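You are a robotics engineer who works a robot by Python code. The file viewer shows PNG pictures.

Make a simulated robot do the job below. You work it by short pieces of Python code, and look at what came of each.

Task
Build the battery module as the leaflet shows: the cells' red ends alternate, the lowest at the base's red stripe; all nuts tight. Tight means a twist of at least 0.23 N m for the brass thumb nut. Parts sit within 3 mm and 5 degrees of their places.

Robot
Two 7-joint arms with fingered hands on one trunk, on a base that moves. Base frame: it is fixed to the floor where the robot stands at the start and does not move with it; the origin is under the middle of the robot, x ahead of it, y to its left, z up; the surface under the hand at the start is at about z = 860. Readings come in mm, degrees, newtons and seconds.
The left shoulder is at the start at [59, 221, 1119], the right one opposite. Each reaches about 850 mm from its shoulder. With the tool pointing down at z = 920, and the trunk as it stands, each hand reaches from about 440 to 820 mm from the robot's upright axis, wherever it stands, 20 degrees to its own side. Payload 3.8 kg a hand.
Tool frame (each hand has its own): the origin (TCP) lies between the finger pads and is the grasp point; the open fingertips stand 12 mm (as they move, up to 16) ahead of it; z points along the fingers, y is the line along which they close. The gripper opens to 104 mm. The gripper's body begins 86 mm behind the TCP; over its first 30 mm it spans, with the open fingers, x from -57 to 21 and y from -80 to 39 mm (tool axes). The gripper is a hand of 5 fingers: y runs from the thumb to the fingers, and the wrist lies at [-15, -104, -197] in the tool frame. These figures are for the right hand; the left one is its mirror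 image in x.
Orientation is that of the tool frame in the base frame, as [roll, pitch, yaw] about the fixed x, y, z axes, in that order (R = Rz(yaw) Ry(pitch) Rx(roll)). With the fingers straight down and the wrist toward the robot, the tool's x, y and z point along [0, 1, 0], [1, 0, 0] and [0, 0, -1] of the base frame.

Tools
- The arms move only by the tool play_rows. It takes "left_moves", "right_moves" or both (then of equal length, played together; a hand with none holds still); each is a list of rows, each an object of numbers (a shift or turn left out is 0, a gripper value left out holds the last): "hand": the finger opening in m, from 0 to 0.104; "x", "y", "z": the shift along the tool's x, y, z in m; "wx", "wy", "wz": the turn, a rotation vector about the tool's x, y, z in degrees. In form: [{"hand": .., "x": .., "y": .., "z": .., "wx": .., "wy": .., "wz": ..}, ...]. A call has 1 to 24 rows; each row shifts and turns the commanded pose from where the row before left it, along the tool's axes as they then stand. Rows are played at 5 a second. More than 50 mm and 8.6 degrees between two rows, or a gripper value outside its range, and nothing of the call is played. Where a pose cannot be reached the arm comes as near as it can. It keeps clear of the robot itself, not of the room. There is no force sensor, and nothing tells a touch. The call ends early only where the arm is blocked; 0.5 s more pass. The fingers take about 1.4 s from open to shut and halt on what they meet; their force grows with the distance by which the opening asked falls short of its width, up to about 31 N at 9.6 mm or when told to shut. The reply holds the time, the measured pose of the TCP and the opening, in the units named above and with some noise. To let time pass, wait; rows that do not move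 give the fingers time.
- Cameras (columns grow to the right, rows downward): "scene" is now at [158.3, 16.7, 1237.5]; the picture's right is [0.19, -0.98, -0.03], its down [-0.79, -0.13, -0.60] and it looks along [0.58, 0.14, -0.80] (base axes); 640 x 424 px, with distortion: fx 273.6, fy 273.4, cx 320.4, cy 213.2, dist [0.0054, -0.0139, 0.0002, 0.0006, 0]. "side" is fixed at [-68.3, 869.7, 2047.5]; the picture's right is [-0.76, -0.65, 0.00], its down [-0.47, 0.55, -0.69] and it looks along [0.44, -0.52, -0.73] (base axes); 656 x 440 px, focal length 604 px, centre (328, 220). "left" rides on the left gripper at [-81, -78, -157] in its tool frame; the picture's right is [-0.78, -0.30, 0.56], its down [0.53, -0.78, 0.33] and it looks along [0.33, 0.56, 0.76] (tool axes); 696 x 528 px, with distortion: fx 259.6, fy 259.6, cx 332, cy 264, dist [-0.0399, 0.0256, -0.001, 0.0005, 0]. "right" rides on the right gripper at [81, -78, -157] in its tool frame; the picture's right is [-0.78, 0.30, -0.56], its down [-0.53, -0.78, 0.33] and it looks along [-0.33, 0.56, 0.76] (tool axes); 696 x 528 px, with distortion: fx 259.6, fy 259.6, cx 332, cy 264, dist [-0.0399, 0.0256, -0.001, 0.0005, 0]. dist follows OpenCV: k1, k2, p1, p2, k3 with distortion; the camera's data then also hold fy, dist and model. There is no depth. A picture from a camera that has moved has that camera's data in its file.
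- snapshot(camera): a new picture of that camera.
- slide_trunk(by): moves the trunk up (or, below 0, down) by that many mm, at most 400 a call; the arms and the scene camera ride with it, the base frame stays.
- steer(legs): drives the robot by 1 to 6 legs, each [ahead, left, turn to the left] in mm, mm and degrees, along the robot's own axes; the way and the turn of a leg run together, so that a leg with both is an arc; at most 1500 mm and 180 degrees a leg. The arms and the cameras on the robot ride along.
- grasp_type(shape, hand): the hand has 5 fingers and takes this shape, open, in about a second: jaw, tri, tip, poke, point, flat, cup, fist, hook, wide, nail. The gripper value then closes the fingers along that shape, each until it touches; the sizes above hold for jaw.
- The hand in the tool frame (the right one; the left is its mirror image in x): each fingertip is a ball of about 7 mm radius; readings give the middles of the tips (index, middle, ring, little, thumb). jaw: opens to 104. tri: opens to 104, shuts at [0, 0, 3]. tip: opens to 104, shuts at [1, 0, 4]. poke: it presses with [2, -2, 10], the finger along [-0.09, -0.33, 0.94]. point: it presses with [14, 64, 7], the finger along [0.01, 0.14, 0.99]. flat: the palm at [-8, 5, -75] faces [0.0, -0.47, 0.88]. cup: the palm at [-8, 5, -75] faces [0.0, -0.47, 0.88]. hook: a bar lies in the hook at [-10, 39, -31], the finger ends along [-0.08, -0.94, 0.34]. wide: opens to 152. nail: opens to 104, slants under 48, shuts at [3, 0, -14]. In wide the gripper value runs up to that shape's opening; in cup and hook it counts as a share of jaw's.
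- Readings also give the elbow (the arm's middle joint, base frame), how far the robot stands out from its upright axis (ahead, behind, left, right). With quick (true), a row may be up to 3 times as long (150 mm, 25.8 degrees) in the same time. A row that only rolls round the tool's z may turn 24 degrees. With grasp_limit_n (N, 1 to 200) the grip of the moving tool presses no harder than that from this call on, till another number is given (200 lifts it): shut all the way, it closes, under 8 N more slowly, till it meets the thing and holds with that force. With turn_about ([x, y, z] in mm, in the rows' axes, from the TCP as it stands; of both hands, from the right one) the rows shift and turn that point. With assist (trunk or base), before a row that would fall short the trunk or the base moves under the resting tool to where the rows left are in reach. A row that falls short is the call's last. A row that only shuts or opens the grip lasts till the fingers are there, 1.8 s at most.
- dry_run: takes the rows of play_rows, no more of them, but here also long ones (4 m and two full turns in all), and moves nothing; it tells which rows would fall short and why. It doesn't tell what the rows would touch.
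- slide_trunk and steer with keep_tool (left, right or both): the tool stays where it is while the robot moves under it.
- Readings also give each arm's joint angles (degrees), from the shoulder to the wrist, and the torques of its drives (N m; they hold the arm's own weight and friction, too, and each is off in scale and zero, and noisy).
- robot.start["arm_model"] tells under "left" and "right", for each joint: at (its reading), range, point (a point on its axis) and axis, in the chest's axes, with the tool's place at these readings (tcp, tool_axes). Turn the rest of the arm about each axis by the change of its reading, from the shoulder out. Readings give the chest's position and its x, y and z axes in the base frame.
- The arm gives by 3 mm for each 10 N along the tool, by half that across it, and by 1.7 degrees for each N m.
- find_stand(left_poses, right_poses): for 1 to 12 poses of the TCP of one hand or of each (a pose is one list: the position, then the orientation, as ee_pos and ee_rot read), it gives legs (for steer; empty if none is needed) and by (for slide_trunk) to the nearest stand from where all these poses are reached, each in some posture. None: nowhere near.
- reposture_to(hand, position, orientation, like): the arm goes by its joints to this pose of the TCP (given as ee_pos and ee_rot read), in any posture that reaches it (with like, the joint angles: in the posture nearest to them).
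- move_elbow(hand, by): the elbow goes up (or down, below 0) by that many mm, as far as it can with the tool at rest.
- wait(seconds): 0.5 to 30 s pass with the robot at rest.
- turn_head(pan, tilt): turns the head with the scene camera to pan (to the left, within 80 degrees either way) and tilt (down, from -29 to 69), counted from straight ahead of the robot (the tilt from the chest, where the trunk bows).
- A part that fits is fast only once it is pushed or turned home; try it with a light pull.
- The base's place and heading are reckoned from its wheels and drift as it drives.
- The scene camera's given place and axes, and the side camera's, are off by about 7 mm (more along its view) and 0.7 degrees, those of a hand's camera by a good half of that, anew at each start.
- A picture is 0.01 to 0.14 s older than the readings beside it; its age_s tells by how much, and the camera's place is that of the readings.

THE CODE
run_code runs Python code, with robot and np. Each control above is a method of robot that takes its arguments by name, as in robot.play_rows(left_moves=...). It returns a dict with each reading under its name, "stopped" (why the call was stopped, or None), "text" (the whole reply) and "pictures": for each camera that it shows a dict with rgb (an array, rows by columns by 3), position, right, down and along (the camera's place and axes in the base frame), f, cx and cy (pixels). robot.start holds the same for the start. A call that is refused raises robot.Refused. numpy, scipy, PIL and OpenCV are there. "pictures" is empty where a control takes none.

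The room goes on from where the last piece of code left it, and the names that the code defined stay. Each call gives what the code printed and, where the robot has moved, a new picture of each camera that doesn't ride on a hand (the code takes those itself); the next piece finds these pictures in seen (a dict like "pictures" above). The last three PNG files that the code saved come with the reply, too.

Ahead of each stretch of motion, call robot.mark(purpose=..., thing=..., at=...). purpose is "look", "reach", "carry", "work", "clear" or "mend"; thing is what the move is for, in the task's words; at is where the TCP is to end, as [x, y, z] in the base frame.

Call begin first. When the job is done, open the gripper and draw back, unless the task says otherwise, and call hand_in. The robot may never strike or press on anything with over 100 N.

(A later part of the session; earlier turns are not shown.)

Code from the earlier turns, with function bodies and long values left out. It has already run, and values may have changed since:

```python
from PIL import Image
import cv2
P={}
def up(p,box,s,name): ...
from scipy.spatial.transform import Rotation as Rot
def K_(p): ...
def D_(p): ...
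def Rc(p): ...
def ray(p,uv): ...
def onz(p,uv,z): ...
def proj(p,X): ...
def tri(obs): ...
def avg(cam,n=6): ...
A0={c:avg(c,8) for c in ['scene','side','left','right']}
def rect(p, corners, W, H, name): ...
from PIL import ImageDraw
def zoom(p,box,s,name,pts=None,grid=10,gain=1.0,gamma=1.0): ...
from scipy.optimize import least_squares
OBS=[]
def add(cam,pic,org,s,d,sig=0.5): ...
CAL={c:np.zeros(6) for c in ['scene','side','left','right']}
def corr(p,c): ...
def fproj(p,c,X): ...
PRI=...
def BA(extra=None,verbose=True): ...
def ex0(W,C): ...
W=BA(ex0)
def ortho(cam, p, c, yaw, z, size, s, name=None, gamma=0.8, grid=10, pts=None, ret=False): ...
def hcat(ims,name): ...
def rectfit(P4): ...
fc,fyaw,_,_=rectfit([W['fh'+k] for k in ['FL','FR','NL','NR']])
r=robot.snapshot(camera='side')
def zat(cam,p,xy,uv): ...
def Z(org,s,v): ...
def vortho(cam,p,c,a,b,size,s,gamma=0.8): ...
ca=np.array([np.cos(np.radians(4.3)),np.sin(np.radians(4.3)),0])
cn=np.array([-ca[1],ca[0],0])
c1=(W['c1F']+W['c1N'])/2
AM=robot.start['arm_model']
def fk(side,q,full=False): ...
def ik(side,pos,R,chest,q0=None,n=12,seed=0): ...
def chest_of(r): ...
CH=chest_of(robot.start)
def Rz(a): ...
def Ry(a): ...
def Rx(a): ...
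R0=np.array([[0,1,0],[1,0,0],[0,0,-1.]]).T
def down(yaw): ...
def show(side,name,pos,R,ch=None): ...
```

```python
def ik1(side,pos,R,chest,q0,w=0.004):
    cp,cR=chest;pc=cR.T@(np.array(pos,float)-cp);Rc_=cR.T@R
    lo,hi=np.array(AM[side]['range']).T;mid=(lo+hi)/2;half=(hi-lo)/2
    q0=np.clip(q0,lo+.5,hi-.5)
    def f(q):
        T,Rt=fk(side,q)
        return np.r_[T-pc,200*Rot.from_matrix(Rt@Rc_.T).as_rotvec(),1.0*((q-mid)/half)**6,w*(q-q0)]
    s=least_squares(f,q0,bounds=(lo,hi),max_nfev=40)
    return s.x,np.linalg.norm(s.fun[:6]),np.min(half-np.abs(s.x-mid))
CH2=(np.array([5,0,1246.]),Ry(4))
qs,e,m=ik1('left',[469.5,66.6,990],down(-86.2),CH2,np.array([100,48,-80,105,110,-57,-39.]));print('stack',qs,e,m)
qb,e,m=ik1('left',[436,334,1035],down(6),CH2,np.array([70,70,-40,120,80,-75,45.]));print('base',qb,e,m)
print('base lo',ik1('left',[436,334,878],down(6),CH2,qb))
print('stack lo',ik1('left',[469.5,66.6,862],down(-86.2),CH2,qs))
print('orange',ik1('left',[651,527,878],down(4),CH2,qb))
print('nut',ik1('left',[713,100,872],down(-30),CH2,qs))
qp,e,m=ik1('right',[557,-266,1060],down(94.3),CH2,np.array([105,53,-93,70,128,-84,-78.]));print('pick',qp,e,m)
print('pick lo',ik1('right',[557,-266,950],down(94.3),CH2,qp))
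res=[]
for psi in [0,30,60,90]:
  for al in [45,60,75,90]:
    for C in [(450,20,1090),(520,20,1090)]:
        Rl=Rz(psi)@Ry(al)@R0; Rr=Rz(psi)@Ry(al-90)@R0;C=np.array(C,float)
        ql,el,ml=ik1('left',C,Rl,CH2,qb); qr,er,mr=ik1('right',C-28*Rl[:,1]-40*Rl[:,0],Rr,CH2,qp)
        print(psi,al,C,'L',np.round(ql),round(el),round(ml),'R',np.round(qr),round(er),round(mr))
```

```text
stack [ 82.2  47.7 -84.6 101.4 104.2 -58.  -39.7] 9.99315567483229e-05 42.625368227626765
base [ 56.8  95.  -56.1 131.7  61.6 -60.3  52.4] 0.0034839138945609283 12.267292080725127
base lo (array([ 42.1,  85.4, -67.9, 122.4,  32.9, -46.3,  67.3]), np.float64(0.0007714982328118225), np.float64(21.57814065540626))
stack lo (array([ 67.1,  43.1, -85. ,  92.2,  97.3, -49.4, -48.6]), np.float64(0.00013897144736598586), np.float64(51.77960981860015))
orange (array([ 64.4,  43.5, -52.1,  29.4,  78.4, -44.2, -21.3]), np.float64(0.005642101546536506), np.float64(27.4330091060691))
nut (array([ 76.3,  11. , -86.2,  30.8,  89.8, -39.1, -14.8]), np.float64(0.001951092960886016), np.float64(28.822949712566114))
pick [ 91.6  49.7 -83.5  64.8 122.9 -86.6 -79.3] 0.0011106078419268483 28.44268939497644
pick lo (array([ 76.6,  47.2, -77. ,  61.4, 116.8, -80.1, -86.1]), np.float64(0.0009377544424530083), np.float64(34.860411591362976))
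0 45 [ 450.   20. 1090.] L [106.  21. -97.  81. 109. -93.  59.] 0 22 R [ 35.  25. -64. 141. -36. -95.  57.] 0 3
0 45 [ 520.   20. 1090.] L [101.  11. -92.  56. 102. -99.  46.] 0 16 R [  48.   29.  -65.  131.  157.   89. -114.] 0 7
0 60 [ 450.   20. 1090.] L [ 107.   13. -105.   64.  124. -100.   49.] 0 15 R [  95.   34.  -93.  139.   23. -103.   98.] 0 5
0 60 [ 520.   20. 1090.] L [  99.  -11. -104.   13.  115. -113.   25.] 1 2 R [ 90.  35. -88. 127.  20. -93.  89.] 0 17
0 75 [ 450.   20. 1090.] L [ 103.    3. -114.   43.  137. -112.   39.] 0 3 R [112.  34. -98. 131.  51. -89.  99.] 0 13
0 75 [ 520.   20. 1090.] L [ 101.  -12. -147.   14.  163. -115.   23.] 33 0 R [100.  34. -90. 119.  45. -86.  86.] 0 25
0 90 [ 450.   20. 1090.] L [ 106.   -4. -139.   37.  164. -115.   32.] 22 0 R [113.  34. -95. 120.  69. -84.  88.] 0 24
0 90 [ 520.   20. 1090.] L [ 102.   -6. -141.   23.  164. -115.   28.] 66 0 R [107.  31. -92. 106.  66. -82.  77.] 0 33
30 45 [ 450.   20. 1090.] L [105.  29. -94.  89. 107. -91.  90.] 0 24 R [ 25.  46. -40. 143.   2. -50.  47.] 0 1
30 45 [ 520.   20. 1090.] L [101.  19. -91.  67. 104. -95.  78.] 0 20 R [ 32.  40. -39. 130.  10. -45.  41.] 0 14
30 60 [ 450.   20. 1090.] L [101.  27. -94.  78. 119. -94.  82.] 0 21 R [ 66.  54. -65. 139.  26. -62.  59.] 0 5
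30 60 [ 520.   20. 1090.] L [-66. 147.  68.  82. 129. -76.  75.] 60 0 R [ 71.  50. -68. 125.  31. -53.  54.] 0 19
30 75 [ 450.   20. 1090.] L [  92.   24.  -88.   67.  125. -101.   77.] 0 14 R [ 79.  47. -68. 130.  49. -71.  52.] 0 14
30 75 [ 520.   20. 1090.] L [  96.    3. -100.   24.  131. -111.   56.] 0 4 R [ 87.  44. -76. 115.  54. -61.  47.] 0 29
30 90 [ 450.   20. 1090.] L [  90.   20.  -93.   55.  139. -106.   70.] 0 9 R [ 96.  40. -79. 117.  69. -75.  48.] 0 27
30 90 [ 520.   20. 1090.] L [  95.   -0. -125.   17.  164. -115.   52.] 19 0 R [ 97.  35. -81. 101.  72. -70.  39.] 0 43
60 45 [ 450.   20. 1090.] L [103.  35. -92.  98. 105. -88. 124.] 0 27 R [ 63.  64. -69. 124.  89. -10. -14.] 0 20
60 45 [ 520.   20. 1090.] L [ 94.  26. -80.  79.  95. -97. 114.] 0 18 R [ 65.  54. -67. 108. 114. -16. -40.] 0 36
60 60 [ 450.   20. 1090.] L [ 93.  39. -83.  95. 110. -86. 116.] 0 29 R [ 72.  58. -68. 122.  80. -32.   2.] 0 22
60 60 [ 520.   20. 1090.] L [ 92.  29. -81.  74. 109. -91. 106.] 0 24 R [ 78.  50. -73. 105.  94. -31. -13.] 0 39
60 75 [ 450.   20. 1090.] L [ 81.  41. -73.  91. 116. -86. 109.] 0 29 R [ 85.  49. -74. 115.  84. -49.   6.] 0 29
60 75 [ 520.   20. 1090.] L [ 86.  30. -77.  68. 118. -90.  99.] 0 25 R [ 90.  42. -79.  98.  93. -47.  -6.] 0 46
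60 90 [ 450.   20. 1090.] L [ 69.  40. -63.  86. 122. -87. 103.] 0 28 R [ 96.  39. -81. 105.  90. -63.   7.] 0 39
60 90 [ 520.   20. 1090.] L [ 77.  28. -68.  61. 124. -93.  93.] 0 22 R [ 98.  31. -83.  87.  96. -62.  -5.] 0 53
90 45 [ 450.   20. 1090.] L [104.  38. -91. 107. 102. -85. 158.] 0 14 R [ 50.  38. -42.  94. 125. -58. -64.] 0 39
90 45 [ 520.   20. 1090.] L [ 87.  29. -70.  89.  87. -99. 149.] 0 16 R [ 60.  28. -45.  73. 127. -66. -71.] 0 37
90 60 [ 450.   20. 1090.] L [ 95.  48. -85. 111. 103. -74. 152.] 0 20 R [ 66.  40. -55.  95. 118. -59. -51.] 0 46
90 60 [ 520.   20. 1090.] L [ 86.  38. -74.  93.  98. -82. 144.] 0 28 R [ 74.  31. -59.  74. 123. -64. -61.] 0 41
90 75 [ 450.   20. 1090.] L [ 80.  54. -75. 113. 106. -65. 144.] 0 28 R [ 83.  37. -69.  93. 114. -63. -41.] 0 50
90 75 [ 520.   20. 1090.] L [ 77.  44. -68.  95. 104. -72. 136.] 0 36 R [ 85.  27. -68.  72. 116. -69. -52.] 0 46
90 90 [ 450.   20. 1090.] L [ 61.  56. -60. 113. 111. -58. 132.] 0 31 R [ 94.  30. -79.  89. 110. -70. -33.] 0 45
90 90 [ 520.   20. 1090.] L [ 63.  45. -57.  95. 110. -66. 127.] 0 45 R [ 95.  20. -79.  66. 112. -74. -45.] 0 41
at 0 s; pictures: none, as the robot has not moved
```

```python
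def rpy2R(e): return Rot.from_euler('xyz',e,degrees=True).as_matrix()
def R2rpy(R): return Rot.from_matrix(R).as_euler('xyz',degrees=True)
S={}
def upd(r,pr=True):
    if 'left_ee_pos' in r: S.update({k:v for k,v in r.items() if k not in('pictures',)})
    if pr: print('t',r.get('t'),'stopped',r.get('stopped'))
    return r
def meas(s): return np.array(S[s+'_ee_pos'],float),rpy2R(S[s+'_ee_rot'])
def stat(s):
    print(s,S[s+'_ee_pos'],S[s+'_ee_rot'],'w',S[s+'_gripper_width'],'q',S[s+'_joint angles'],'tq',S[s+'_joint torques'],'tips',S[s+'_fingertips'])
upd(robot.start)
print('leaflet',tri([(corr(A0['right'],CAL['right']),np.array([311,315])/1.6),(corr(A0['scene'],CAL['scene']),[355.5,94])])[0],
 tri([(corr(A0['right'],CAL['right']),np.array([577,467])/1.6),(corr(A0['scene'],CAL['scene']),[542,98.5])])[0],
 tri([(corr(A0['right'],CAL['right']),np.array([443,51])/1.6),(corr(A0['side'],CAL['side']),[232,114])])[0],
 tri([(corr(A0['right'],CAL['right']),np.array([725,315])/1.6),(corr(A0['side'],CAL['side']),[328,43])])[0])
robot.mark(purpose='reach',thing='first cell in the rack',at=[557,-266,1080])
r=upd(robot.slide_trunk(by=120,keep_tool='both'));print(r['text'])
r=upd(robot.grasp_type(shape='wide',hand='left'));stat('left')
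r=upd(robot.grasp_type(shape='tri',hand='right'));stat('right')
for c in ['left','right']:
    P[c]=robot.snapshot(camera=c)['pictures'][c]
hcat([Image.fromarray(P[c]['rgb']) for c in ['left','right']],'a.png')
```

```text
t 0.0 stopped None
leaflet [780.9  69.8 865.5] [ 814.3 -347.4  866.2] [ 925.8   79.4 1125.3] [ 960.7 -333.8 1125.1]
t 2.5 stopped None
t: 2.5
left_ee_pos: [516.2, 264.3, 1174.0]
left_ee_rot: [-179.9, 0.0, 90.0]
left_gripper_width: 103.6
left_shape: jaw
left_fingertips: [[-6.2, 58.1, 1.9], [11.4, 59.2, 4.4], [27.6, 60.0, -0.1], [42.7, 57.1, -19.2], [-0.5, -58.5, 1.9]]
left_joint angles: [64.5, 53.5, -33.4, 108.7, 57.8, -97.1, 34.9]
left_joint torques: [13.9, 3.42, 6.01, 3.0, -0.6, 0.47, -0.08]
left_elbow: [198.9, 446.5, 1180.5]
right_ee_pos: [566.8, -118.9, 1178.4]
right_ee_rot: [-179.9, 0.0, 90.1]
right_gripper_width: 103.7
right_shape: jaw
right_fingertips: [[6.9, 58.2, 2.8], [-11.8, 58.6, 3.8], [-27.2, 58.9, -0.2], [-43.4, 56.8, -19.2], [-0.6, -59.3, 2.9]]
right_joint angles: [91.2, 37.1, -67.1, 94.9, -119.9, 90.1, -128.4]
right_joint torques: [15.41, -0.61, 9.35, -0.94, -0.51, -0.29, -0.09]
right_elbow: [274.4, -375.4, 1252.8]
trunk travel left (down, up): [-320.0, 136.0]
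robot x, y, heading: [-1.4, -2.5, 0.2]
stands out: [642.0, 316.0, 526.0, 452.0]
chest position: [-15.4, 0.2, 1249.5]
chest axes: [[0.9988, 0.0, -0.0499], [0.0, 1.0, 0.0], [0.0499, 0.0, 0.9988]]
head pan, tilt: [10.9, 43.5]
t 3.4 stopped None
left [516.2, 264.1, 1175.3] [-180.0, 0.0, 90.0] w 150.0 q [64.6, 53.5, -33.3, 108.7, 57.8, -97.2, 34.9] tq [13.6, 3.64, 5.89, 3.29, -0.7, 0.61, -0.07] tips [[-6.8, 81.4, -13.1], [11.0, 80.4, -11.0], [28.3, 81.6, -15.0], [44.1, 74.0, -33.1], [1.2, -83.8, -14.8]]
t 4.3 stopped None
right [566.6, -119.6, 1179.5] [180.0, 0.0, 90.1] w 101.9 q [91.3, 37.0, -67.0, 94.9, -119.9, 90.2, -128.4] tq [15.04, -0.93, 9.3, -1.13, -0.4, -0.41, -0.06] tips [[9.3, 57.7, 2.5], [-9.3, 58.6, 4.1], [-25.4, -7.1, -53.2], [-36.3, -9.0, -56.4], [-0.6, -59.3, 2.9]]
at 4 s; pictures: scene, side, a.png
```

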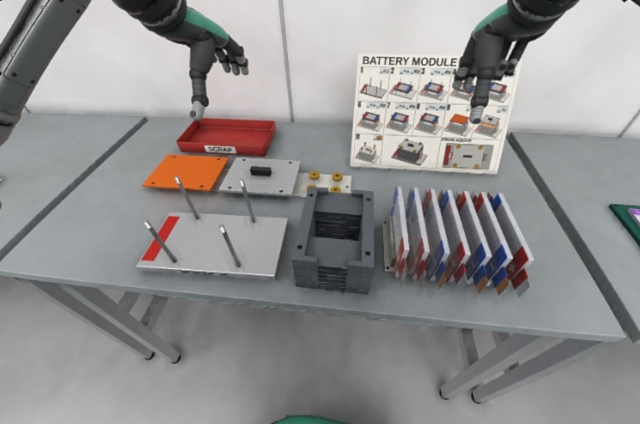

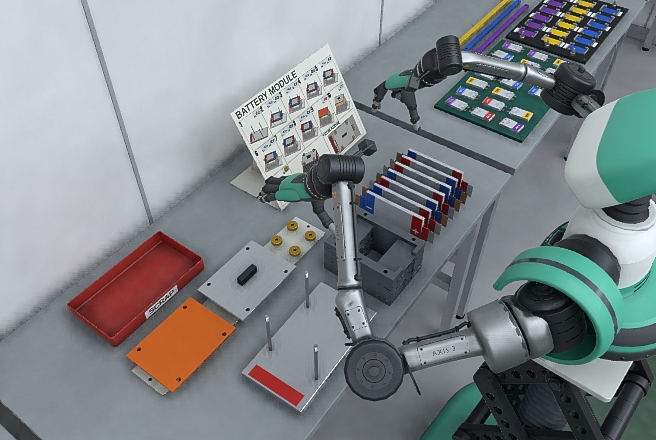

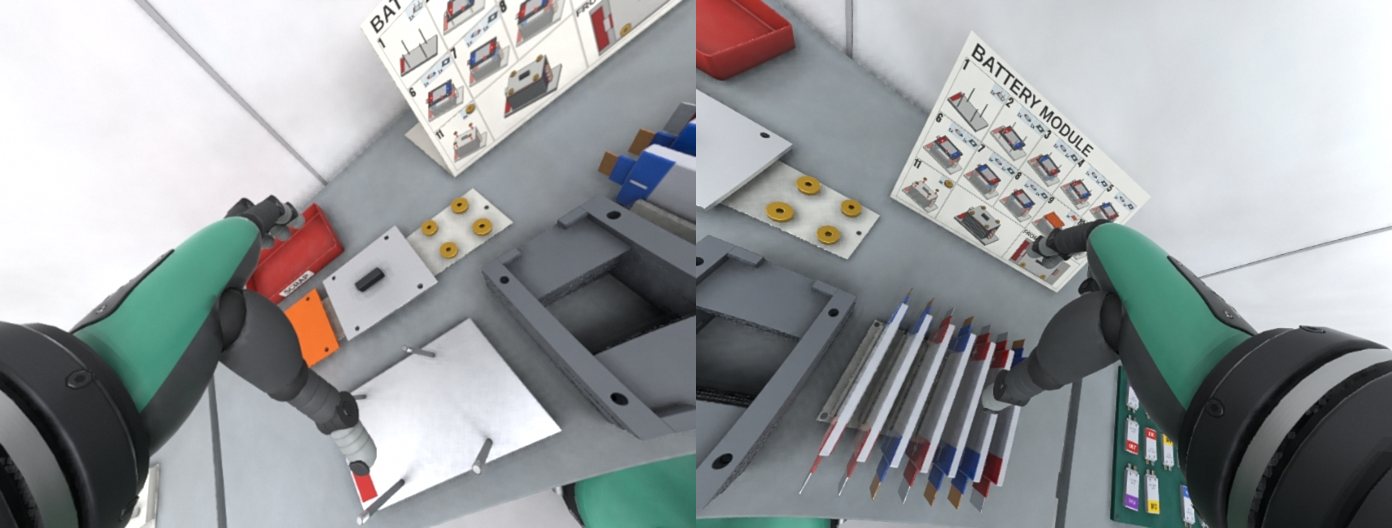

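```python
A1={c:avg(c,6) for c in ['scene','side','left','right']}
def crop(p,box,s,gamma=0.7):
    im=Image.fromarray((255*(p['rgb']/255.)**gamma).astype(np.uint8)).crop(box)
    return im.resize((int(im.width*s),int(im.height*s)),Image.BICUBIC)
hcat([crop(A1['side'],(245,150,355,250),6),crop(A1['side'],(360,40,470,140),6)],'a.png')
hcat([crop(A1['scene'],(150,0,270,130),5),crop(A1['scene'],(440,0,560,130),5)],'b.png')
pl,Rl=meas('left');pr_,Rr=meas('right')
hcat([vortho('left',A1['left'],pl+Rl@[0,0,-50],Rl[:,1],-Rl[:,2],(220,130),3),vortho('right',A1['right'],pr_+Rr@[0,0,-50],Rr[:,1],-Rr[:,2],(220,130),3)],'c.png')
for s in ['left','right']:
    p,R=meas(s);print(R.T@(A1[s]['position']-p),(R.T@Rc(A1[s])).T.round(4).tolist())
```

```text
[ -81.4  -77.7 -154.6] [[-0.7764, -0.2952, 0.5569], [0.5341, -0.7774, 0.3324], [0.3347, 0.5555, 0.7612]]
[  82.4  -78.6 -157.4] [[-0.7763, 0.2941, -0.5575], [-0.5333, -0.778, 0.3322], [-0.336, 0.5552, 0.7608]]
at 4 s; pictures: a.png, b.png, c.png
```

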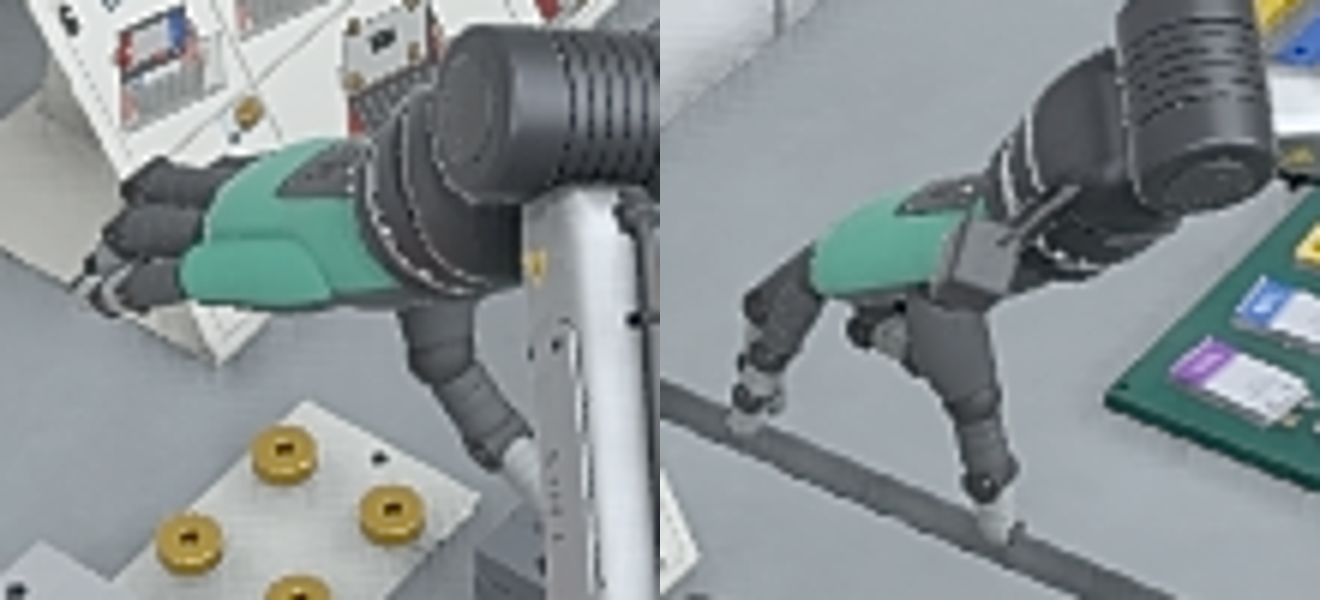

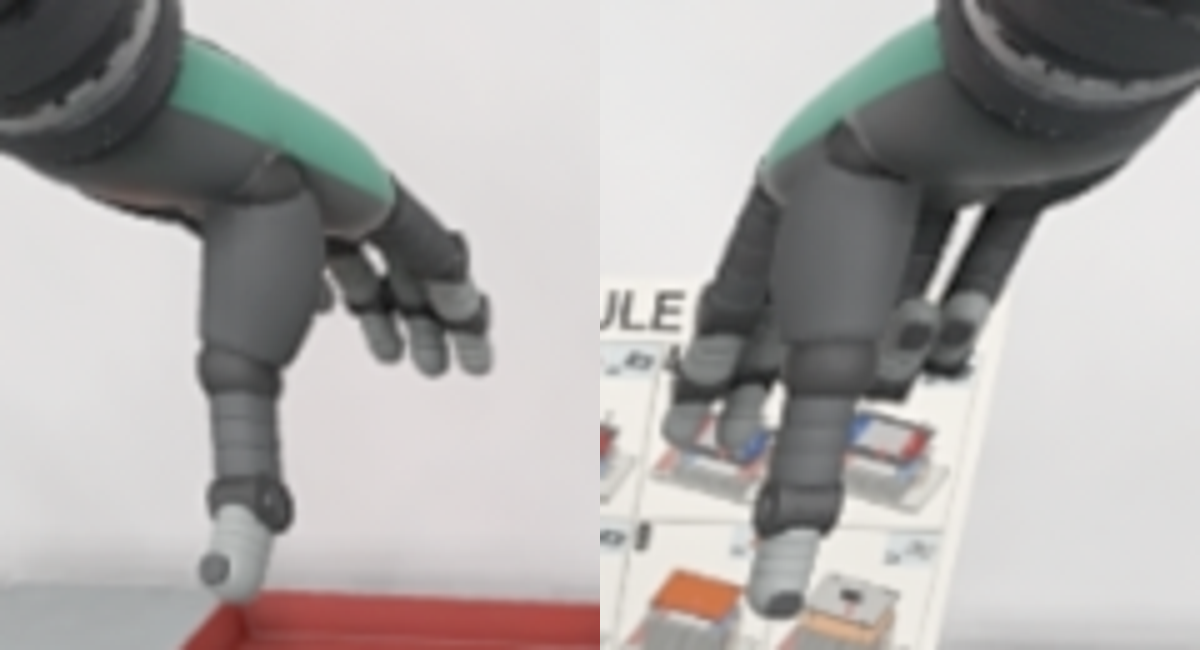

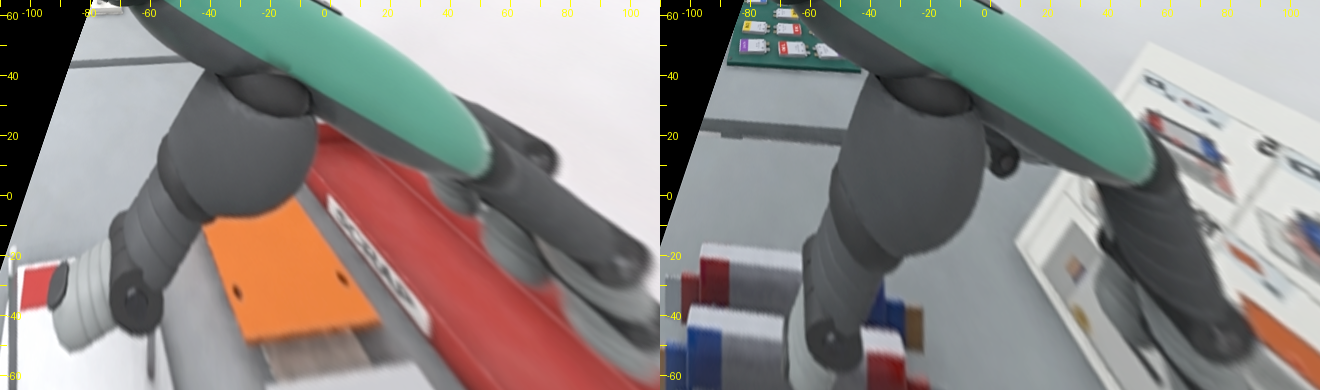

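```python
from scipy.spatial.transform import Slerp
CMD={'left':[np.array([516.,264.,1175.]),down(0)],'right':[np.array([566.5,-119.4,1179.]),down(0)]}
HAND={'left':0.152,'right':0.104}
def poses(side,keys,start=None,h0=None):
    # keys: dict(p,R,h,v,w,n) -> list of (p,R,h) per row; corners are rounded by smoothing
    p0,Ra=start or CMD[side];h0=HAND[side] if h0 is None else h0;out=[]
    for k in keys:
        p1=np.array(k.get('p',p0),float);Rb=k.get('R',Ra);h1=k.get('h',h0)
        rv=Rot.from_matrix(Ra.T@Rb).as_rotvec()
        n=k.get('n') or max(1,int(np.ceil(max(np.linalg.norm(p1-p0)/k.get('v',38),np.degrees(np.linalg.norm(rv))/k.get('w',8))-1e-6)))
        for i in range(1,n+1):
            t=i/n
            p=p0+(p1-p0)*t
            if 'via' in k: p=(1-t)**2*p0+2*t*(1-t)*np.array(k['via'],float)+t*t*p1
            out.append((p,Ra@Rot.from_rotvec(rv*t).as_matrix(),h0+(h1-h0)*t))
        p0,Ra,h0=p1,Rb,h1
    return out
def torows(start,ps):
    p0,Ra=start;rows=[]
    for p,R,h in ps:
        d=Ra.T@(p-p0)/1000;w=np.degrees(Rot.from_matrix(Ra.T@R).as_rotvec())
        rows.append(dict(hand=round(float(h),5),x=float(d[0]),y=float(d[1]),z=float(d[2]),wx=float(w[0]),wy=float(w[1]),wz=float(w[2])));p0,Ra=p,R
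    return rows
def err(s):
    p,R=meas(s);return p-CMD[s][0],np.degrees(Rot.from_matrix(R@CMD[s][1].T).as_rotvec())
def play(left=None,right=None,dry=False,pr=True,**kw):
    ps={s:(poses(s,k) if isinstance(k[0],dict) else k) for s,k in [('left',left),('right',right)] if k}
    n=max(len(v) for v in ps.values())
    for s in ps: ps[s]=ps[s]+[ps[s][-1]]*(n-len(ps[s]))
    if dry:
        st=max(1,int(np.ceil(n/24)));ii=list(range(n-1,-1,-st))[::-1]
        r=robot.dry_run(**{s+'_moves':torows(CMD[s],[ps[s][i] for i in ii]) for s in ps});print(n,'rows;',r['text'][:900]);return r
    nc=int(np.ceil(n/24));m=int(np.ceil(n/nc))
    for a in range(0,n,m):
        r=robot.play_rows(**{s+'_moves':torows(CMD[s],ps[s][a:a+m]) for s in ps},**kw);upd(r,False)
        for s in ps: p,R,h=ps[s][a:a+m][-1];CMD[s]=[p,R];HAND[s]=h
        if r['stopped']:
            print('STOPPED',r['stopped']);print(r['text'][:1500])
            for s in ps: print(s,'err',*err(s));CMD[s]=list(meas(s))
            raise RuntimeError('stopped')
    if pr:
        for s in ps: e=err(s);print(s,'t',r['t'],'n',n,'at',S[s+'_ee_pos'],'err',e[0],e[1].round(2).tolist(),'w',S[s+'_gripper_width'],'q',S[s+'_joint angles'])
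    return r
CELL={i:(W[f'c{i}F']+W[f'c{i}N'])/2 for i in range(1,8)}
Rp=down(94.3)
tgt=CELL[7]+35*ca+[0,0,80]
robot.mark(purpose='reach',thing='cell',at=tgt.round().tolist())
r=upd(robot.reposture_to(hand='right',position=tgt.tolist(),orientation=R2rpy(Rp).tolist(),like=[91.6,49.7,-83.5,64.8,122.9,-86.6,-79.3]))
CMD['right']=[tgt,Rp];print(r['text']);print(err('right'),list(r['pictures']))
```

```text
t 9.8 stopped None
t: 9.8
left_ee_pos: [516.2, 264.1, 1175.1]
left_ee_rot: [-179.9, 0.0, 90.0]
left_gripper_width: 152.1
left_shape: wide
left_fingertips: [[-5.6, 82.3, -15.0], [11.9, 82.5, -14.1], [28.2, 83.3, -17.3], [44.7, 76.5, -37.2], [0.3, -83.0, -15.6]]
left_joint angles: [64.6, 53.4, -33.3, 108.7, 57.8, -97.3, 34.9]
left_joint torques: [14.11, 4.22, 5.97, 3.33, -0.65, 0.49, -0.06]
left_elbow: [204.1, 444.4, 1182.5]
right_ee_pos: [555.6, -265.3, 1049.9]
right_ee_rot: [179.8, -0.1, -175.8]
right_gripper_width: 101.9
right_shape: tri
right_fingertips: [[9.3, 57.7, 2.5], [-9.3, 58.6, 4.1], [-25.0, -7.7, -54.8], [-36.1, -7.5, -60.8], [-0.1, -59.5, 1.6]]
right_joint angles: [86.6, 44.9, -78.2, 57.2, 119.0, -88.7, -81.8]
right_joint torques: [16.5, -0.75, 8.05, -0.75, 0.75, 0.06, 0.05]
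right_elbow: [254.2, -404.3, 1226.1]
trunk travel left (down, up): [-320.0, 136.0]
robot x, y, heading: [-1.4, -2.5, 0.2]
stands out: [623.0, 316.0, 526.0, 468.0]
chest position: [-15.0, -0.3, 1249.8]
chest axes: [[0.9987, 0.0, -0.0503], [0.0, 1.0, 0.0], [0.0503, 0.0, 0.9987]]
head pan, tilt: [10.9, 43.5]
(array([0.5, 1. , 0.2]), array([ 0.2,  0.1, -0.1])) []
at 10 s; pictures: scene, side
```

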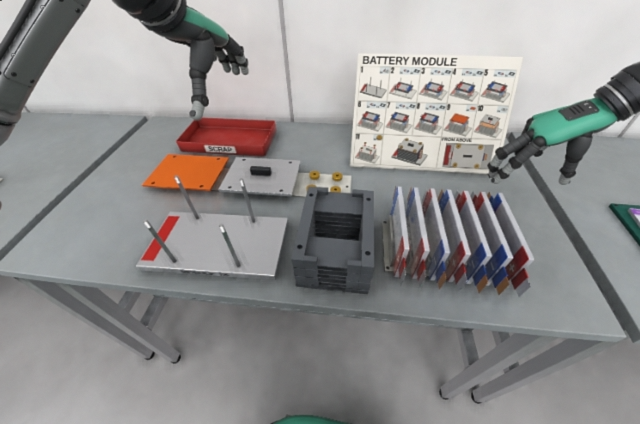

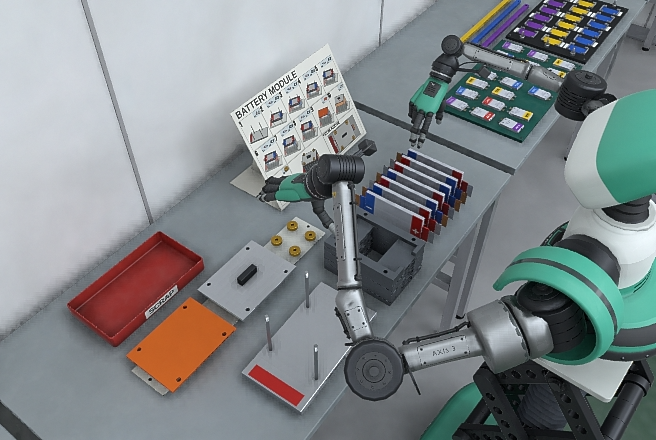

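```python
def az(a): return np.array([np.cos(np.radians(a)),np.sin(np.radians(a)),0])
Rs=down(fyaw-90)@Rx(3)
pre=fc+62*az(fyaw-90)+[0,0,45]
L=[dict(p=pre,via=[490,60,1130],R=Rs,h=0.040,v=25,w=7.5)]
Rr_=[dict(p=CELL[7]+35*ca+[0,0,32],h=0.026,n=11)]
play(L,Rr_,dry=True)
robot.mark(purpose='reach',thing='frame',at=pre.round().tolist())
r=play(L,Rr_);print(list(r['pictures']))
stat('left');stat('right')
A2={c:avg(c,4) for c in ['scene','side','left','right']}
up(A2['left'],(0,0,696,528),2,'a.png');up(A2['right'],(0,0,696,528),2,'b.png');zoom(A2['scene'],(280,20,640,300),3.8,'c.png')
```

```text
13 rows; every row is in reach
left fingertips at the last pose, as now bent (base frame): [[473.0, -79.0, 1018.0], [490.0, -78.0, 1017.0], [507.0, -77.0, 1020.0], [524.0, -71.0, 1041.0], [468.0, 87.0, 1028.0]]
right fingertips at the last pose, as now bent (base frame): [[542.0, -209.0, 998.0], [560.0, -207.0, 997.0], [581.0, -272.0, 1056.0], [592.0, -272.0, 1062.0], [560.0, -326.0, 999.0]]
left t 13.0 n 13 at [474.4, 4.3, 1007.9] err [ 0.8 -0.5  0. ] [-0.1, -0.01, 0.1] w 40.7 q [58.6, 24.5, -50.6, 91.5, 76.9, -82.8, -33.9]
right t 13.0 n 13 at [553.9, -265.8, 1000.6] err [-1.2  0.5 -1.1] [0.1, 0.01, -0.1] w 25.4 q [81.5, 44.3, -77.8, 56.3, 117.8, -85.0, -85.0]
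[]
left [474.4, 4.3, 1007.9] [-177.1, 0.0, 3.9] w 40.7 q [58.6, 24.5, -50.6, 91.5, 76.9, -82.8, -33.9] tq [15.49, 0.32, 5.68, 5.41, 0.25, 0.42, -0.1] tips [[-5.7, 27.4, 4.5], [11.1, 27.2, 4.0], [26.8, 28.2, -0.1], [42.8, 29.7, -11.9], [0.2, -28.6, 3.4]]
right [553.9, -265.8, 1000.6] [179.9, 0.0, -175.8] w 25.4 q [81.5, 44.3, -77.8, 56.3, 117.8, -85.0, -85.0] tq [15.69, 1.16, 8.02, -0.55, 0.73, 0.19, -0.06] tips [[8.8, 19.5, 3.9], [-9.5, 20.4, 4.1], [-24.6, -6.2, -55.5], [-36.5, -7.4, -61.7], [0.1, -19.9, 2.9]]
at 13 s; pictures: scene, side, a.png, b.png, c.png
```

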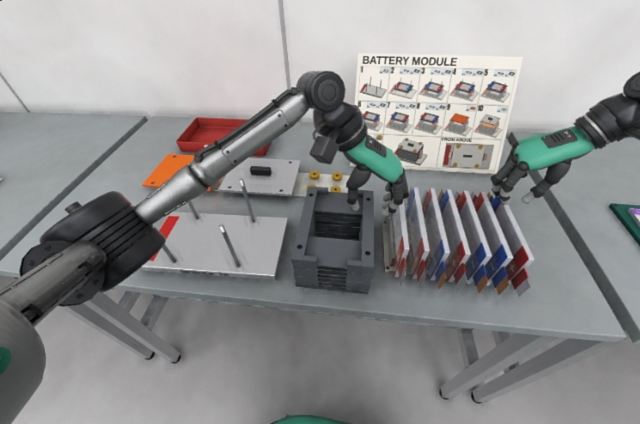

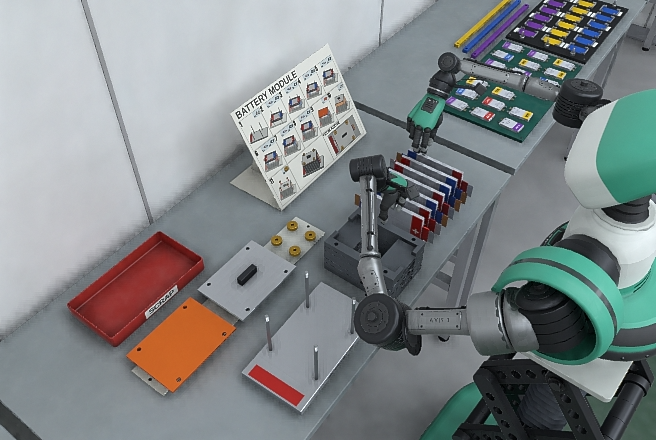

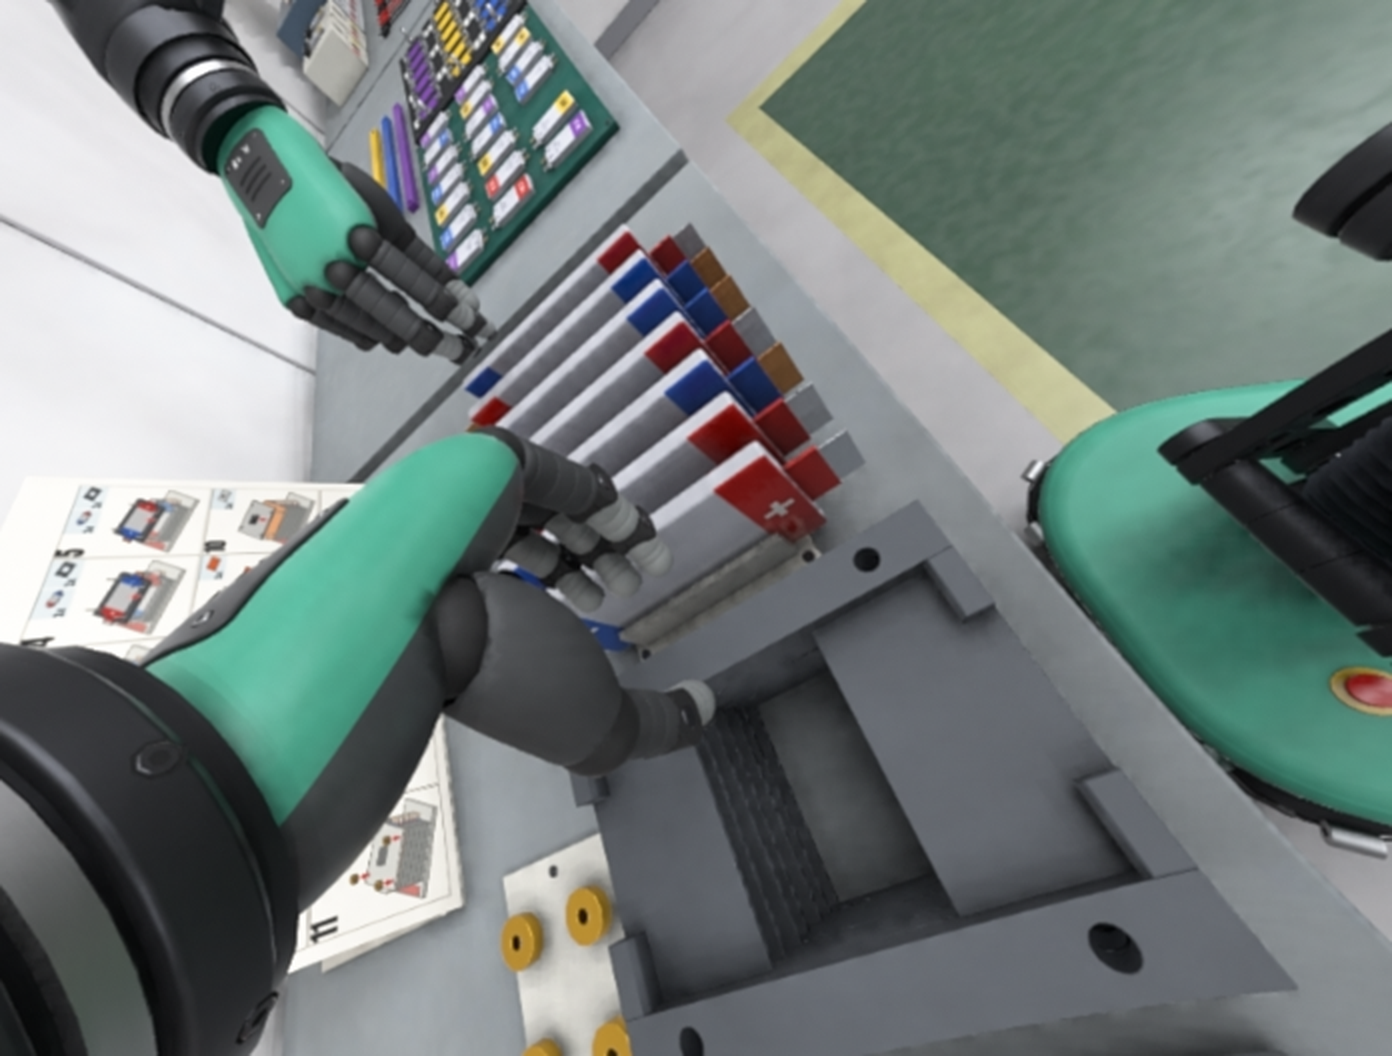

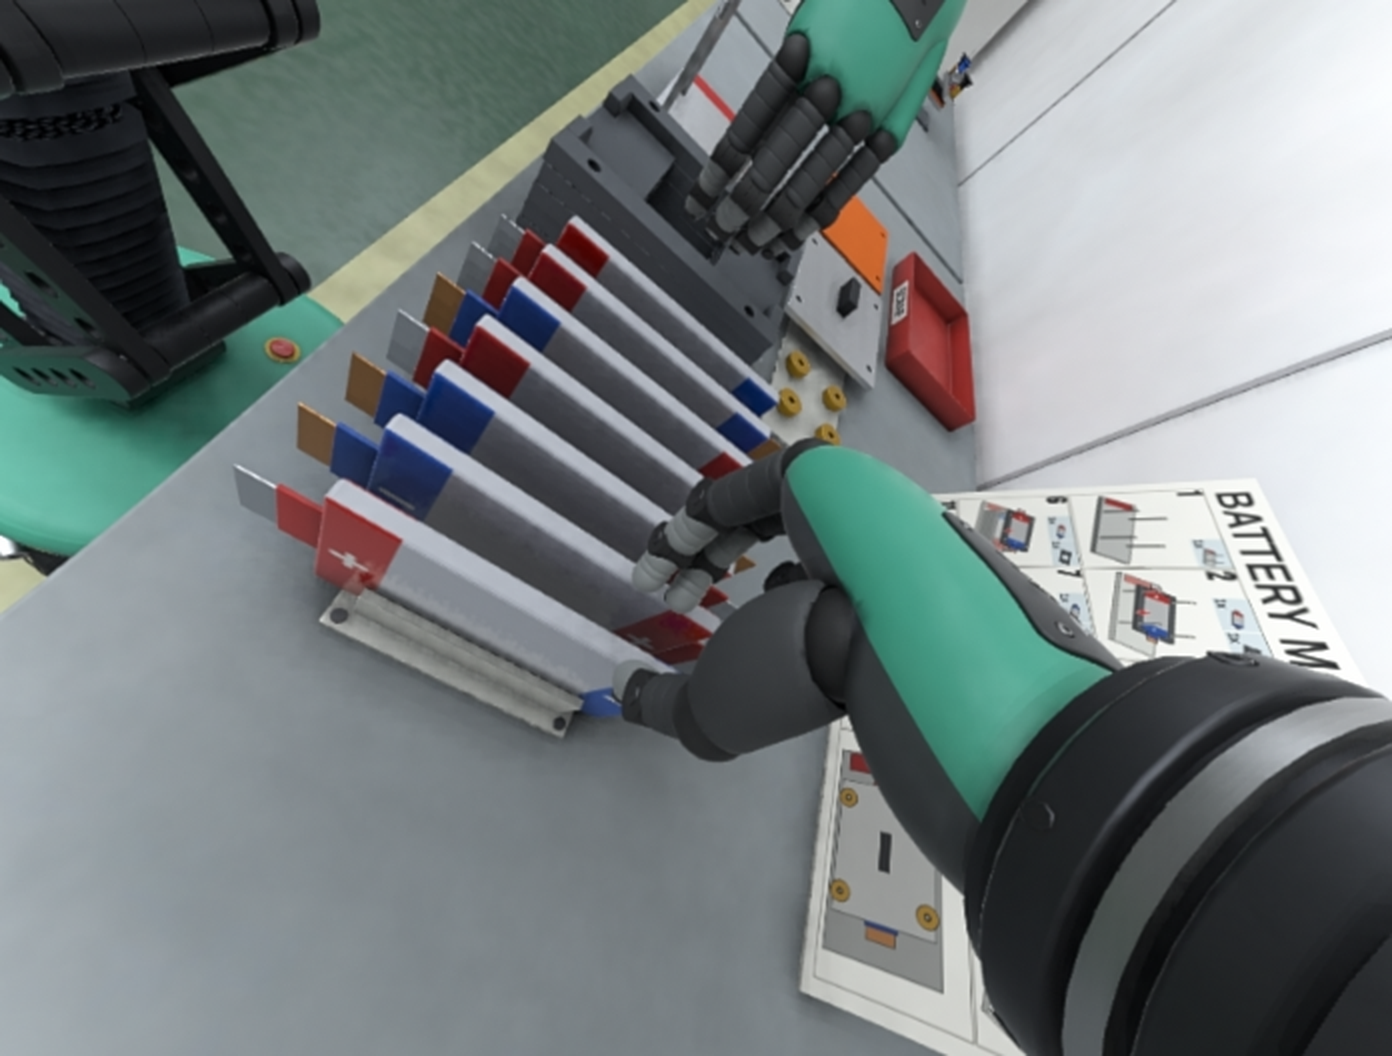

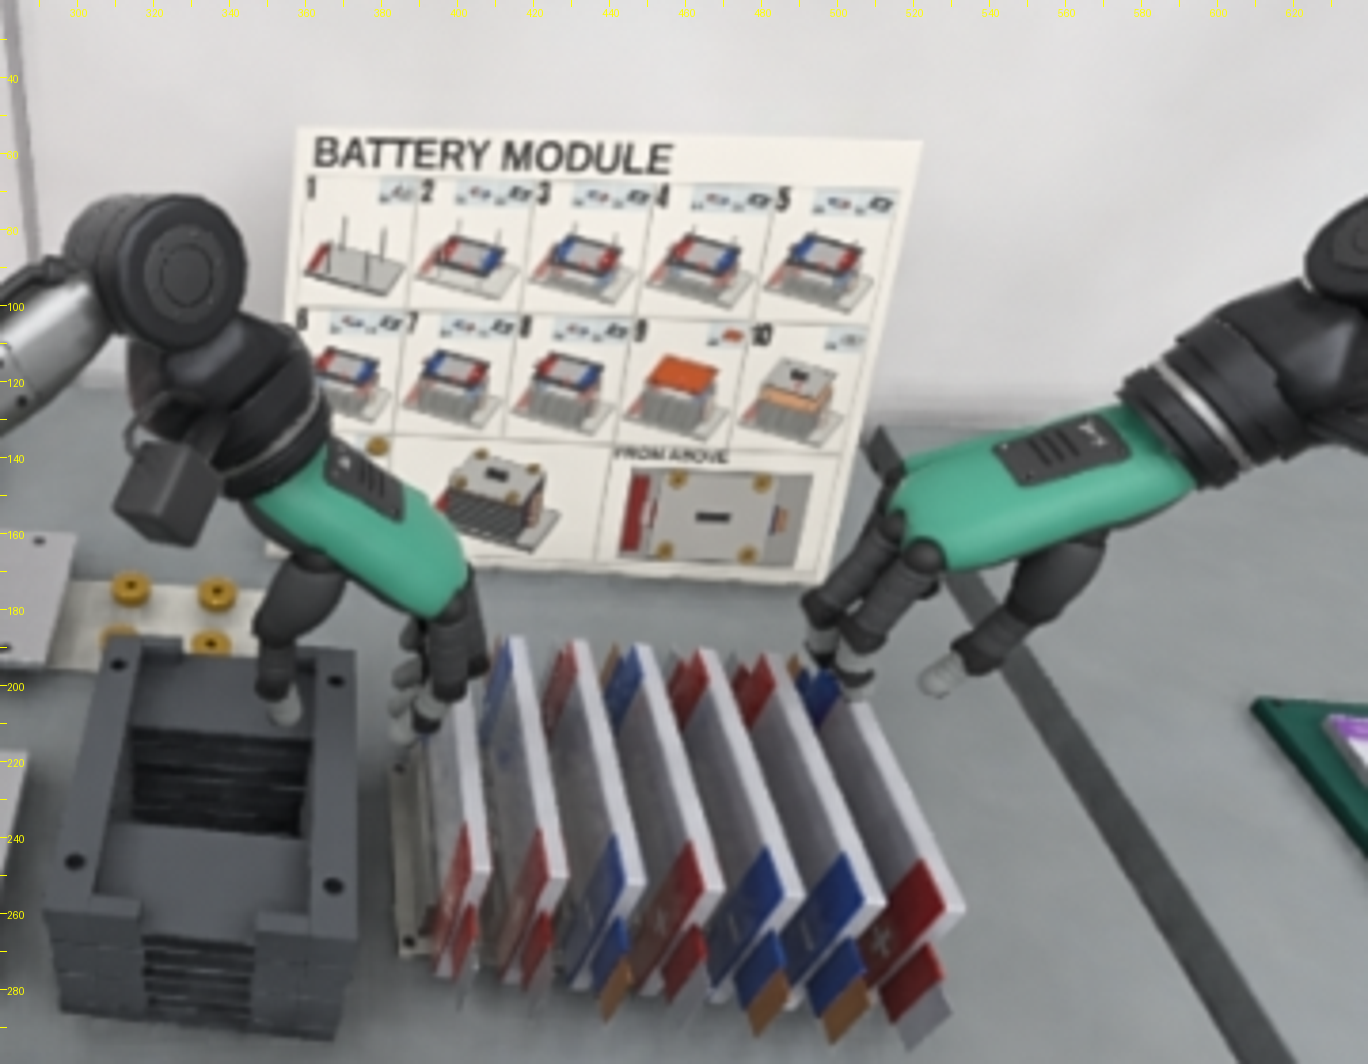

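```python
from scipy import ndimage as ndi
def patch(cam,p,X,R,half,s=6,C=None):
    n=int(half*s);j,i=np.meshgrid(np.arange(-n,n+1),np.arange(-n,n+1))
    Q=np.array(X)+(j/s)[...,None]*R[:,0]+(i/s)[...,None]*R[:,1]
    uv=fproj(p,CAL[cam] if C is None else C,Q.reshape(-1,3)).reshape(2*n+1,2*n+1,2).astype(np.float32)
    return cv2.remap(p['rgb'],uv[...,0],uv[...,1],cv2.INTER_CUBIC).astype(float),Q,uv
def circ(cam,p,X,rad,R=np.eye(3),search=4,sign=1,s=6,C=None,chan=None):
    # best circle (dark inside for sign=1) of radius rad on the plane through X; returns pixel, 3D point, score
    half=rad+search+3;im,Q,uv=patch(cam,p,X,R,half,s,C)
    g=im.mean(2) if chan is None else im@np.array(chan)
    n=g.shape[0]//2;m=int((rad+2.5)*s);j,i=np.meshgrid(np.arange(-m,m+1),np.arange(-m,m+1));rr=np.hypot(i,j)/s
    gy,gx=np.gradient(ndi.gaussian_filter(g,0.35*s));mag=np.hypot(gx,gy)+1e-9
    k=np.exp(-0.5*((rr-rad)/0.5)**2);k/=k.sum();wgt=np.sqrt(mag)/mag
    sc=sign*(cv2.filter2D(gx*wgt,-1,k*j/(rr*s+1e-9))+cv2.filter2D(gy*wgt,-1,k*i/(rr*s+1e-9)))
    jj,ii=np.meshgrid(np.arange(-n,n+1),np.arange(-n,n+1));sc[np.hypot(ii,jj)>search*s]=-9
    a,b=np.unravel_index(np.argmax(sc),sc.shape)
    return uv[a,b].astype(float),Q[a,b],sc[a,b]
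def inview(cam,p,X,m=6):
    uv=fproj(p,CAL[cam],X)[0];h,w=p['rgb'].shape[:2]
    return m<uv[0]<w-m and m<uv[1]<h-m and (np.array(X)-p['position'])@p['along']>30
def auto(cam,p,names,rad=5,sig=0.3,do=True):
    for n in names:
        if not inview(cam,p,W[n]): print(n,'out');continue
        uv,X,sc=circ(cam,p,W[n],rad);print(cam,n,X-W[n],round(sc,2),end=' | ')
        if do: OBS.append((cam,p,n,uv,sig))
    print()
def BA(extra=None,verbose=True):
    from collections import Counter
    from scipy.sparse import lil_matrix
    cnt=Counter(o[2] for o in OBS); names=[n for n in cnt if cnt[n]>1]
    X0=np.array([tri([(corr(o[1],CAL[o[0]]),o[3]) for o in OBS if o[2]==n])[0] for n in names])
    idx={n:i for i,n in enumerate(names)}; cams=list(CAL);groups={}
    for o in OBS:
        if o[2] in idx: groups.setdefault(id(o[1]),[]).append(o)
    G=[(g[0][0],g[0][1],np.array([idx[o[2]] for o in g]),np.array([o[3] for o in g]),np.array([o[4] for o in g]),[o[2] for o in g]) for g in groups.values()]
    ng=len(G);o0=24+6*ng
    def f(x):
        C={c:x[6*i:6*i+6] for i,c in enumerate(cams)}; X=x[o0:].reshape(-1,3);E=x[24:o0].reshape(-1,6)
        r=[((fproj(p,C[c]+E[k],X[ii])-uv)/sg[:,None]).ravel() for k,(c,p,ii,uv,sg,_) in enumerate(G)]
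        r+= [C[c]/PRI[c] for c in cams]+[(E/[.6,.6,.6,.08,.08,.08]).ravel()]
        if extra: r.append(np.array(extra({n:X[i] for n,i in idx.items()},C)))
        return np.concatenate(r)
    s=least_squares(f,np.r_[np.concatenate([CAL[c] for c in cams]),np.zeros(6*ng),X0.ravel()],loss='soft_l1',f_scale=2,max_nfev=25)
    for i,c in enumerate(cams): CAL[c]=s.x[6*i:6*i+6]
    X=s.x[o0:].reshape(-1,3);E=s.x[24:o0].reshape(-1,6)
    if verbose:
        for k,(c,p,ii,uv,sg,nn) in enumerate(G):
            e=fproj(p,CAL[c]+E[k],X[ii])-uv
            print(c,'rms',np.sqrt((e**2).mean()).round(2),E[k].round(2).tolist(),[(n,x) for n,x in zip(nn,e) if np.abs(x).max()>1.2])
        for c in cams: print(c,np.round(CAL[c],2).tolist())
    return {n:X[i] for n,i in idx.items()}
auto('left',A2['left'],['fhNR','fhNL'])
auto('left',A2['left'],['nNR','nFR','nbS','rsN','rsF'],rad=3.7,sig=0.4)
auto('right',A2['right'],['fhNR','fhNL','fhFR'],sig=0.5)
auto('scene',A2['scene'],['fhNR','fhNL','fhFR','fhFL','thFL','thFR','thNR','ohFL','ohNL'],sig=0.4)
add('left',A2['left'],(0,0),2,dict(fcNR=(918,501),fcNL=(1296,988),nbFR=(503,877),c1N=(758,445),c7N=(625,228)),0.7)
add('right',A2['right'],(0,0),2,dict(c7N=(342,482),c6N=(396,417),c5N=(445,362),c4N=(487,317),c3N=(522,279),c2N=(551,246),c1N=(576,218),nNL=(800,361),nNR=(795,400),nFL=(838,397),tcFR=(873,386)),0.7)
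add('scene',A2['scene'],(280,20),3.8,dict(c7N=(955,908),c6N=(875,901),c5N=(793,895),c4N=(713,889),c3N=(635,882),c2N=(558,876),c1N=(480,871),c2F=(516,637),c3F=(579,641),c4F=(642,645),nFL=(130,586),nFR=(217,591)),0.5)
def ex1(W,C):
    r=ex0(W,C)
    return r
Wold=W;W=BA(ex1)
for pre in ['fh','rt','th','oh','n','b']:
    print(pre,rectfit([W[pre+k] for k in ['FL','FR','NL','NR']]))
print({n:W[n]-Wold[n] for n in ['c1N','c7N','c7F','fhNR','rtNL']})
```

```text
left fhNR [1.2 1.  0. ] 2.6 | left fhNL [1.  1.8 0. ] 2.66 | 
left nNR [2.3 1.5 0. ] 2.5 | left nFR [2.7 1.5 0. ] 2.38 | left nbS [1.5 1.5 0. ] 2.73 | left rsN [1.  1.2 0. ] 2.17 | left rsF [1.3 0.8 0. ] 1.59 | 
right fhNR [-0.3 -1.3  0. ] 1.92 | right fhNL [-0.2 -2.3  0. ] 1.71 | right fhFR [-1.7 -1.3  0. ] 1.61 | 
scene fhNR [-0.3  0.2  0. ] 1.76 | scene fhNL [-0.5  0.3  0. ] 1.67 | scene fhFR [-0.7  0.3  0. ] 1.38 | scene fhFL [-0.7  0.   0. ] 1.46 | scene thFL [-1.2  2.5  0. ] 0.75 | scene thFR [-1.   0.3  0. ] 1.56 | scene thNR [0.  0.3 0. ] 1.78 | scene ohFL [-0.7  0.2  0. ] 1.21 | scene ohNL [-0.8  0.8  0. ] 1.24 | 
scene rms 0.23 [-0.12, -0.04, -0.26, -0.02, -0.03, 0.0] []
left rms 0.17 [-0.13, 0.17, -0.2, -0.0, 0.01, 0.02] []
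right rms 0.17 [-0.13, -0.15, 0.25, 0.02, -0.02, -0.06] []
side rms 0.29 [-0.01, -0.03, 0.02, 0.0, -0.0, -0.01] [('wFR', array([ 0.7, -1.3]))]
left rms 0.29 [0.32, -0.11, 0.22, 0.01, -0.01, -0.01] []
right rms 0.45 [0.21, 0.08, -0.36, -0.02, 0.05, 0.07] [('nNR', array([-1.2,  0.1]))]
scene rms 0.19 [0.03, 0.02, 0.33, -0.0, 0.01, 0.01] []
scene [-4.98, -1.22, 7.31, -0.72, -0.41, 0.22]
side [-0.66, -1.33, 2.34, 0.08, -0.06, -0.2]
left [2.95, 0.74, 0.74, 0.08, -0.06, 0.12]
right [1.05, -0.98, -3.68, 0.02, 0.21, 0.07]
fh (array([469.9,  67.1, 964.2]), np.float64(3.730708788900617), np.float64(139.67226505678082), np.float64(123.49808295559917))
rt (array([ 436.8,  333.9, 1012.7]), np.float64(5.912144637054498), np.float64(123.30584499638408), np.float64(139.1605529862083))
th (array([667.6, 307.2, 893. ]), np.float64(4.360294258019941), np.float64(123.36010031596037), np.float64(139.75777350949897))
oh (array([651.5, 525.8, 889.9]), np.float64(4.171731264498207), np.float64(123.40032576405642), np.float64(139.60053580137594))
n (array([681.1, 130.9, 880.9]), np.float64(4.35790983808658), np.float64(60.029754213497974), np.float64(64.79847798416591))
b (array([436.8, 333.6, 883.4]), np.float64(6.053197979045054), np.float64(156.55976167228533), np.float64(296.75553087678264))
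{'c1N': array([0.5, 0.9, 1.3]), 'c7N': array([0.5, 1.9, 1.4]), 'c7F': array([-0.2,  1.4,  1.3]), 'fhNR': array([0.7, 0.7, 1.3]), 'rtNL': array([ 1. , -0.4,  1.3])}
at 13 s; pictures: none, as the robot has not moved
```

```python
def tipsW(s):
    p,R=meas(s);return p+np.array(S[s+'_fingertips'])@R.T
def sph(cam,p,X,r=7.2):
    q=corr(p,CAL[cam]);d=X-q['position'];d/=np.linalg.norm(d);a=np.cross(d,[0.3,0.2,1]);a/=np.linalg.norm(a);b=np.cross(d,a)
    t=np.linspace(0,2*np.pi,25);return fproj(p,CAL[cam],X+r*(np.cos(t)[:,None]*a+np.sin(t)[:,None]*b))
def over(cam,p,lines,box=None,s=None,size=650,gamma=0.7,m=14,col=(0,255,0)):
    if box is None:
        A=np.vstack(lines);lo=A.min(0)-m;hi=A.max(0)+m;box=(int(lo[0]),int(lo[1]),int(hi[0]),int(hi[1]))
    s=s or size/max(box[2]-box[0],box[3]-box[1]);im=crop(p,box,s,gamma);d=ImageDraw.Draw(im)
    for l in lines: d.line([((u-box[0]+.5)*s,(v-box[1]+.5)*s) for u,v in l],fill=col)
    return im
TL,TR=tipsW('left'),tipsW('right')
hcat([over('left',A2['left'],[sph('left',A2['left'],x) for x in TL[[0,1,2,4]]]),over('right',A2['right'],[sph('right',A2['right'],x) for x in TR[[0,1,4]]])],'a.png')
hcat([over('scene',A2['scene'],[sph('scene',A2['scene'],x) for x in TL[[0,1,4]]]),over('scene',A2['scene'],[sph('scene',A2['scene'],x) for x in TR[[0,1,4]]])],'b.png')
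hcat([over('right',A2['right'],[sph('right',A2['right'],x) for x in TL[[0,1,2,4]]]),over('left',A2['left'],[sph('left',A2['left'],x) for x in TR[[0,1,4]]])],'c.png')
```

```text
at 13 s; pictures: a.png, b.png, c.png
```

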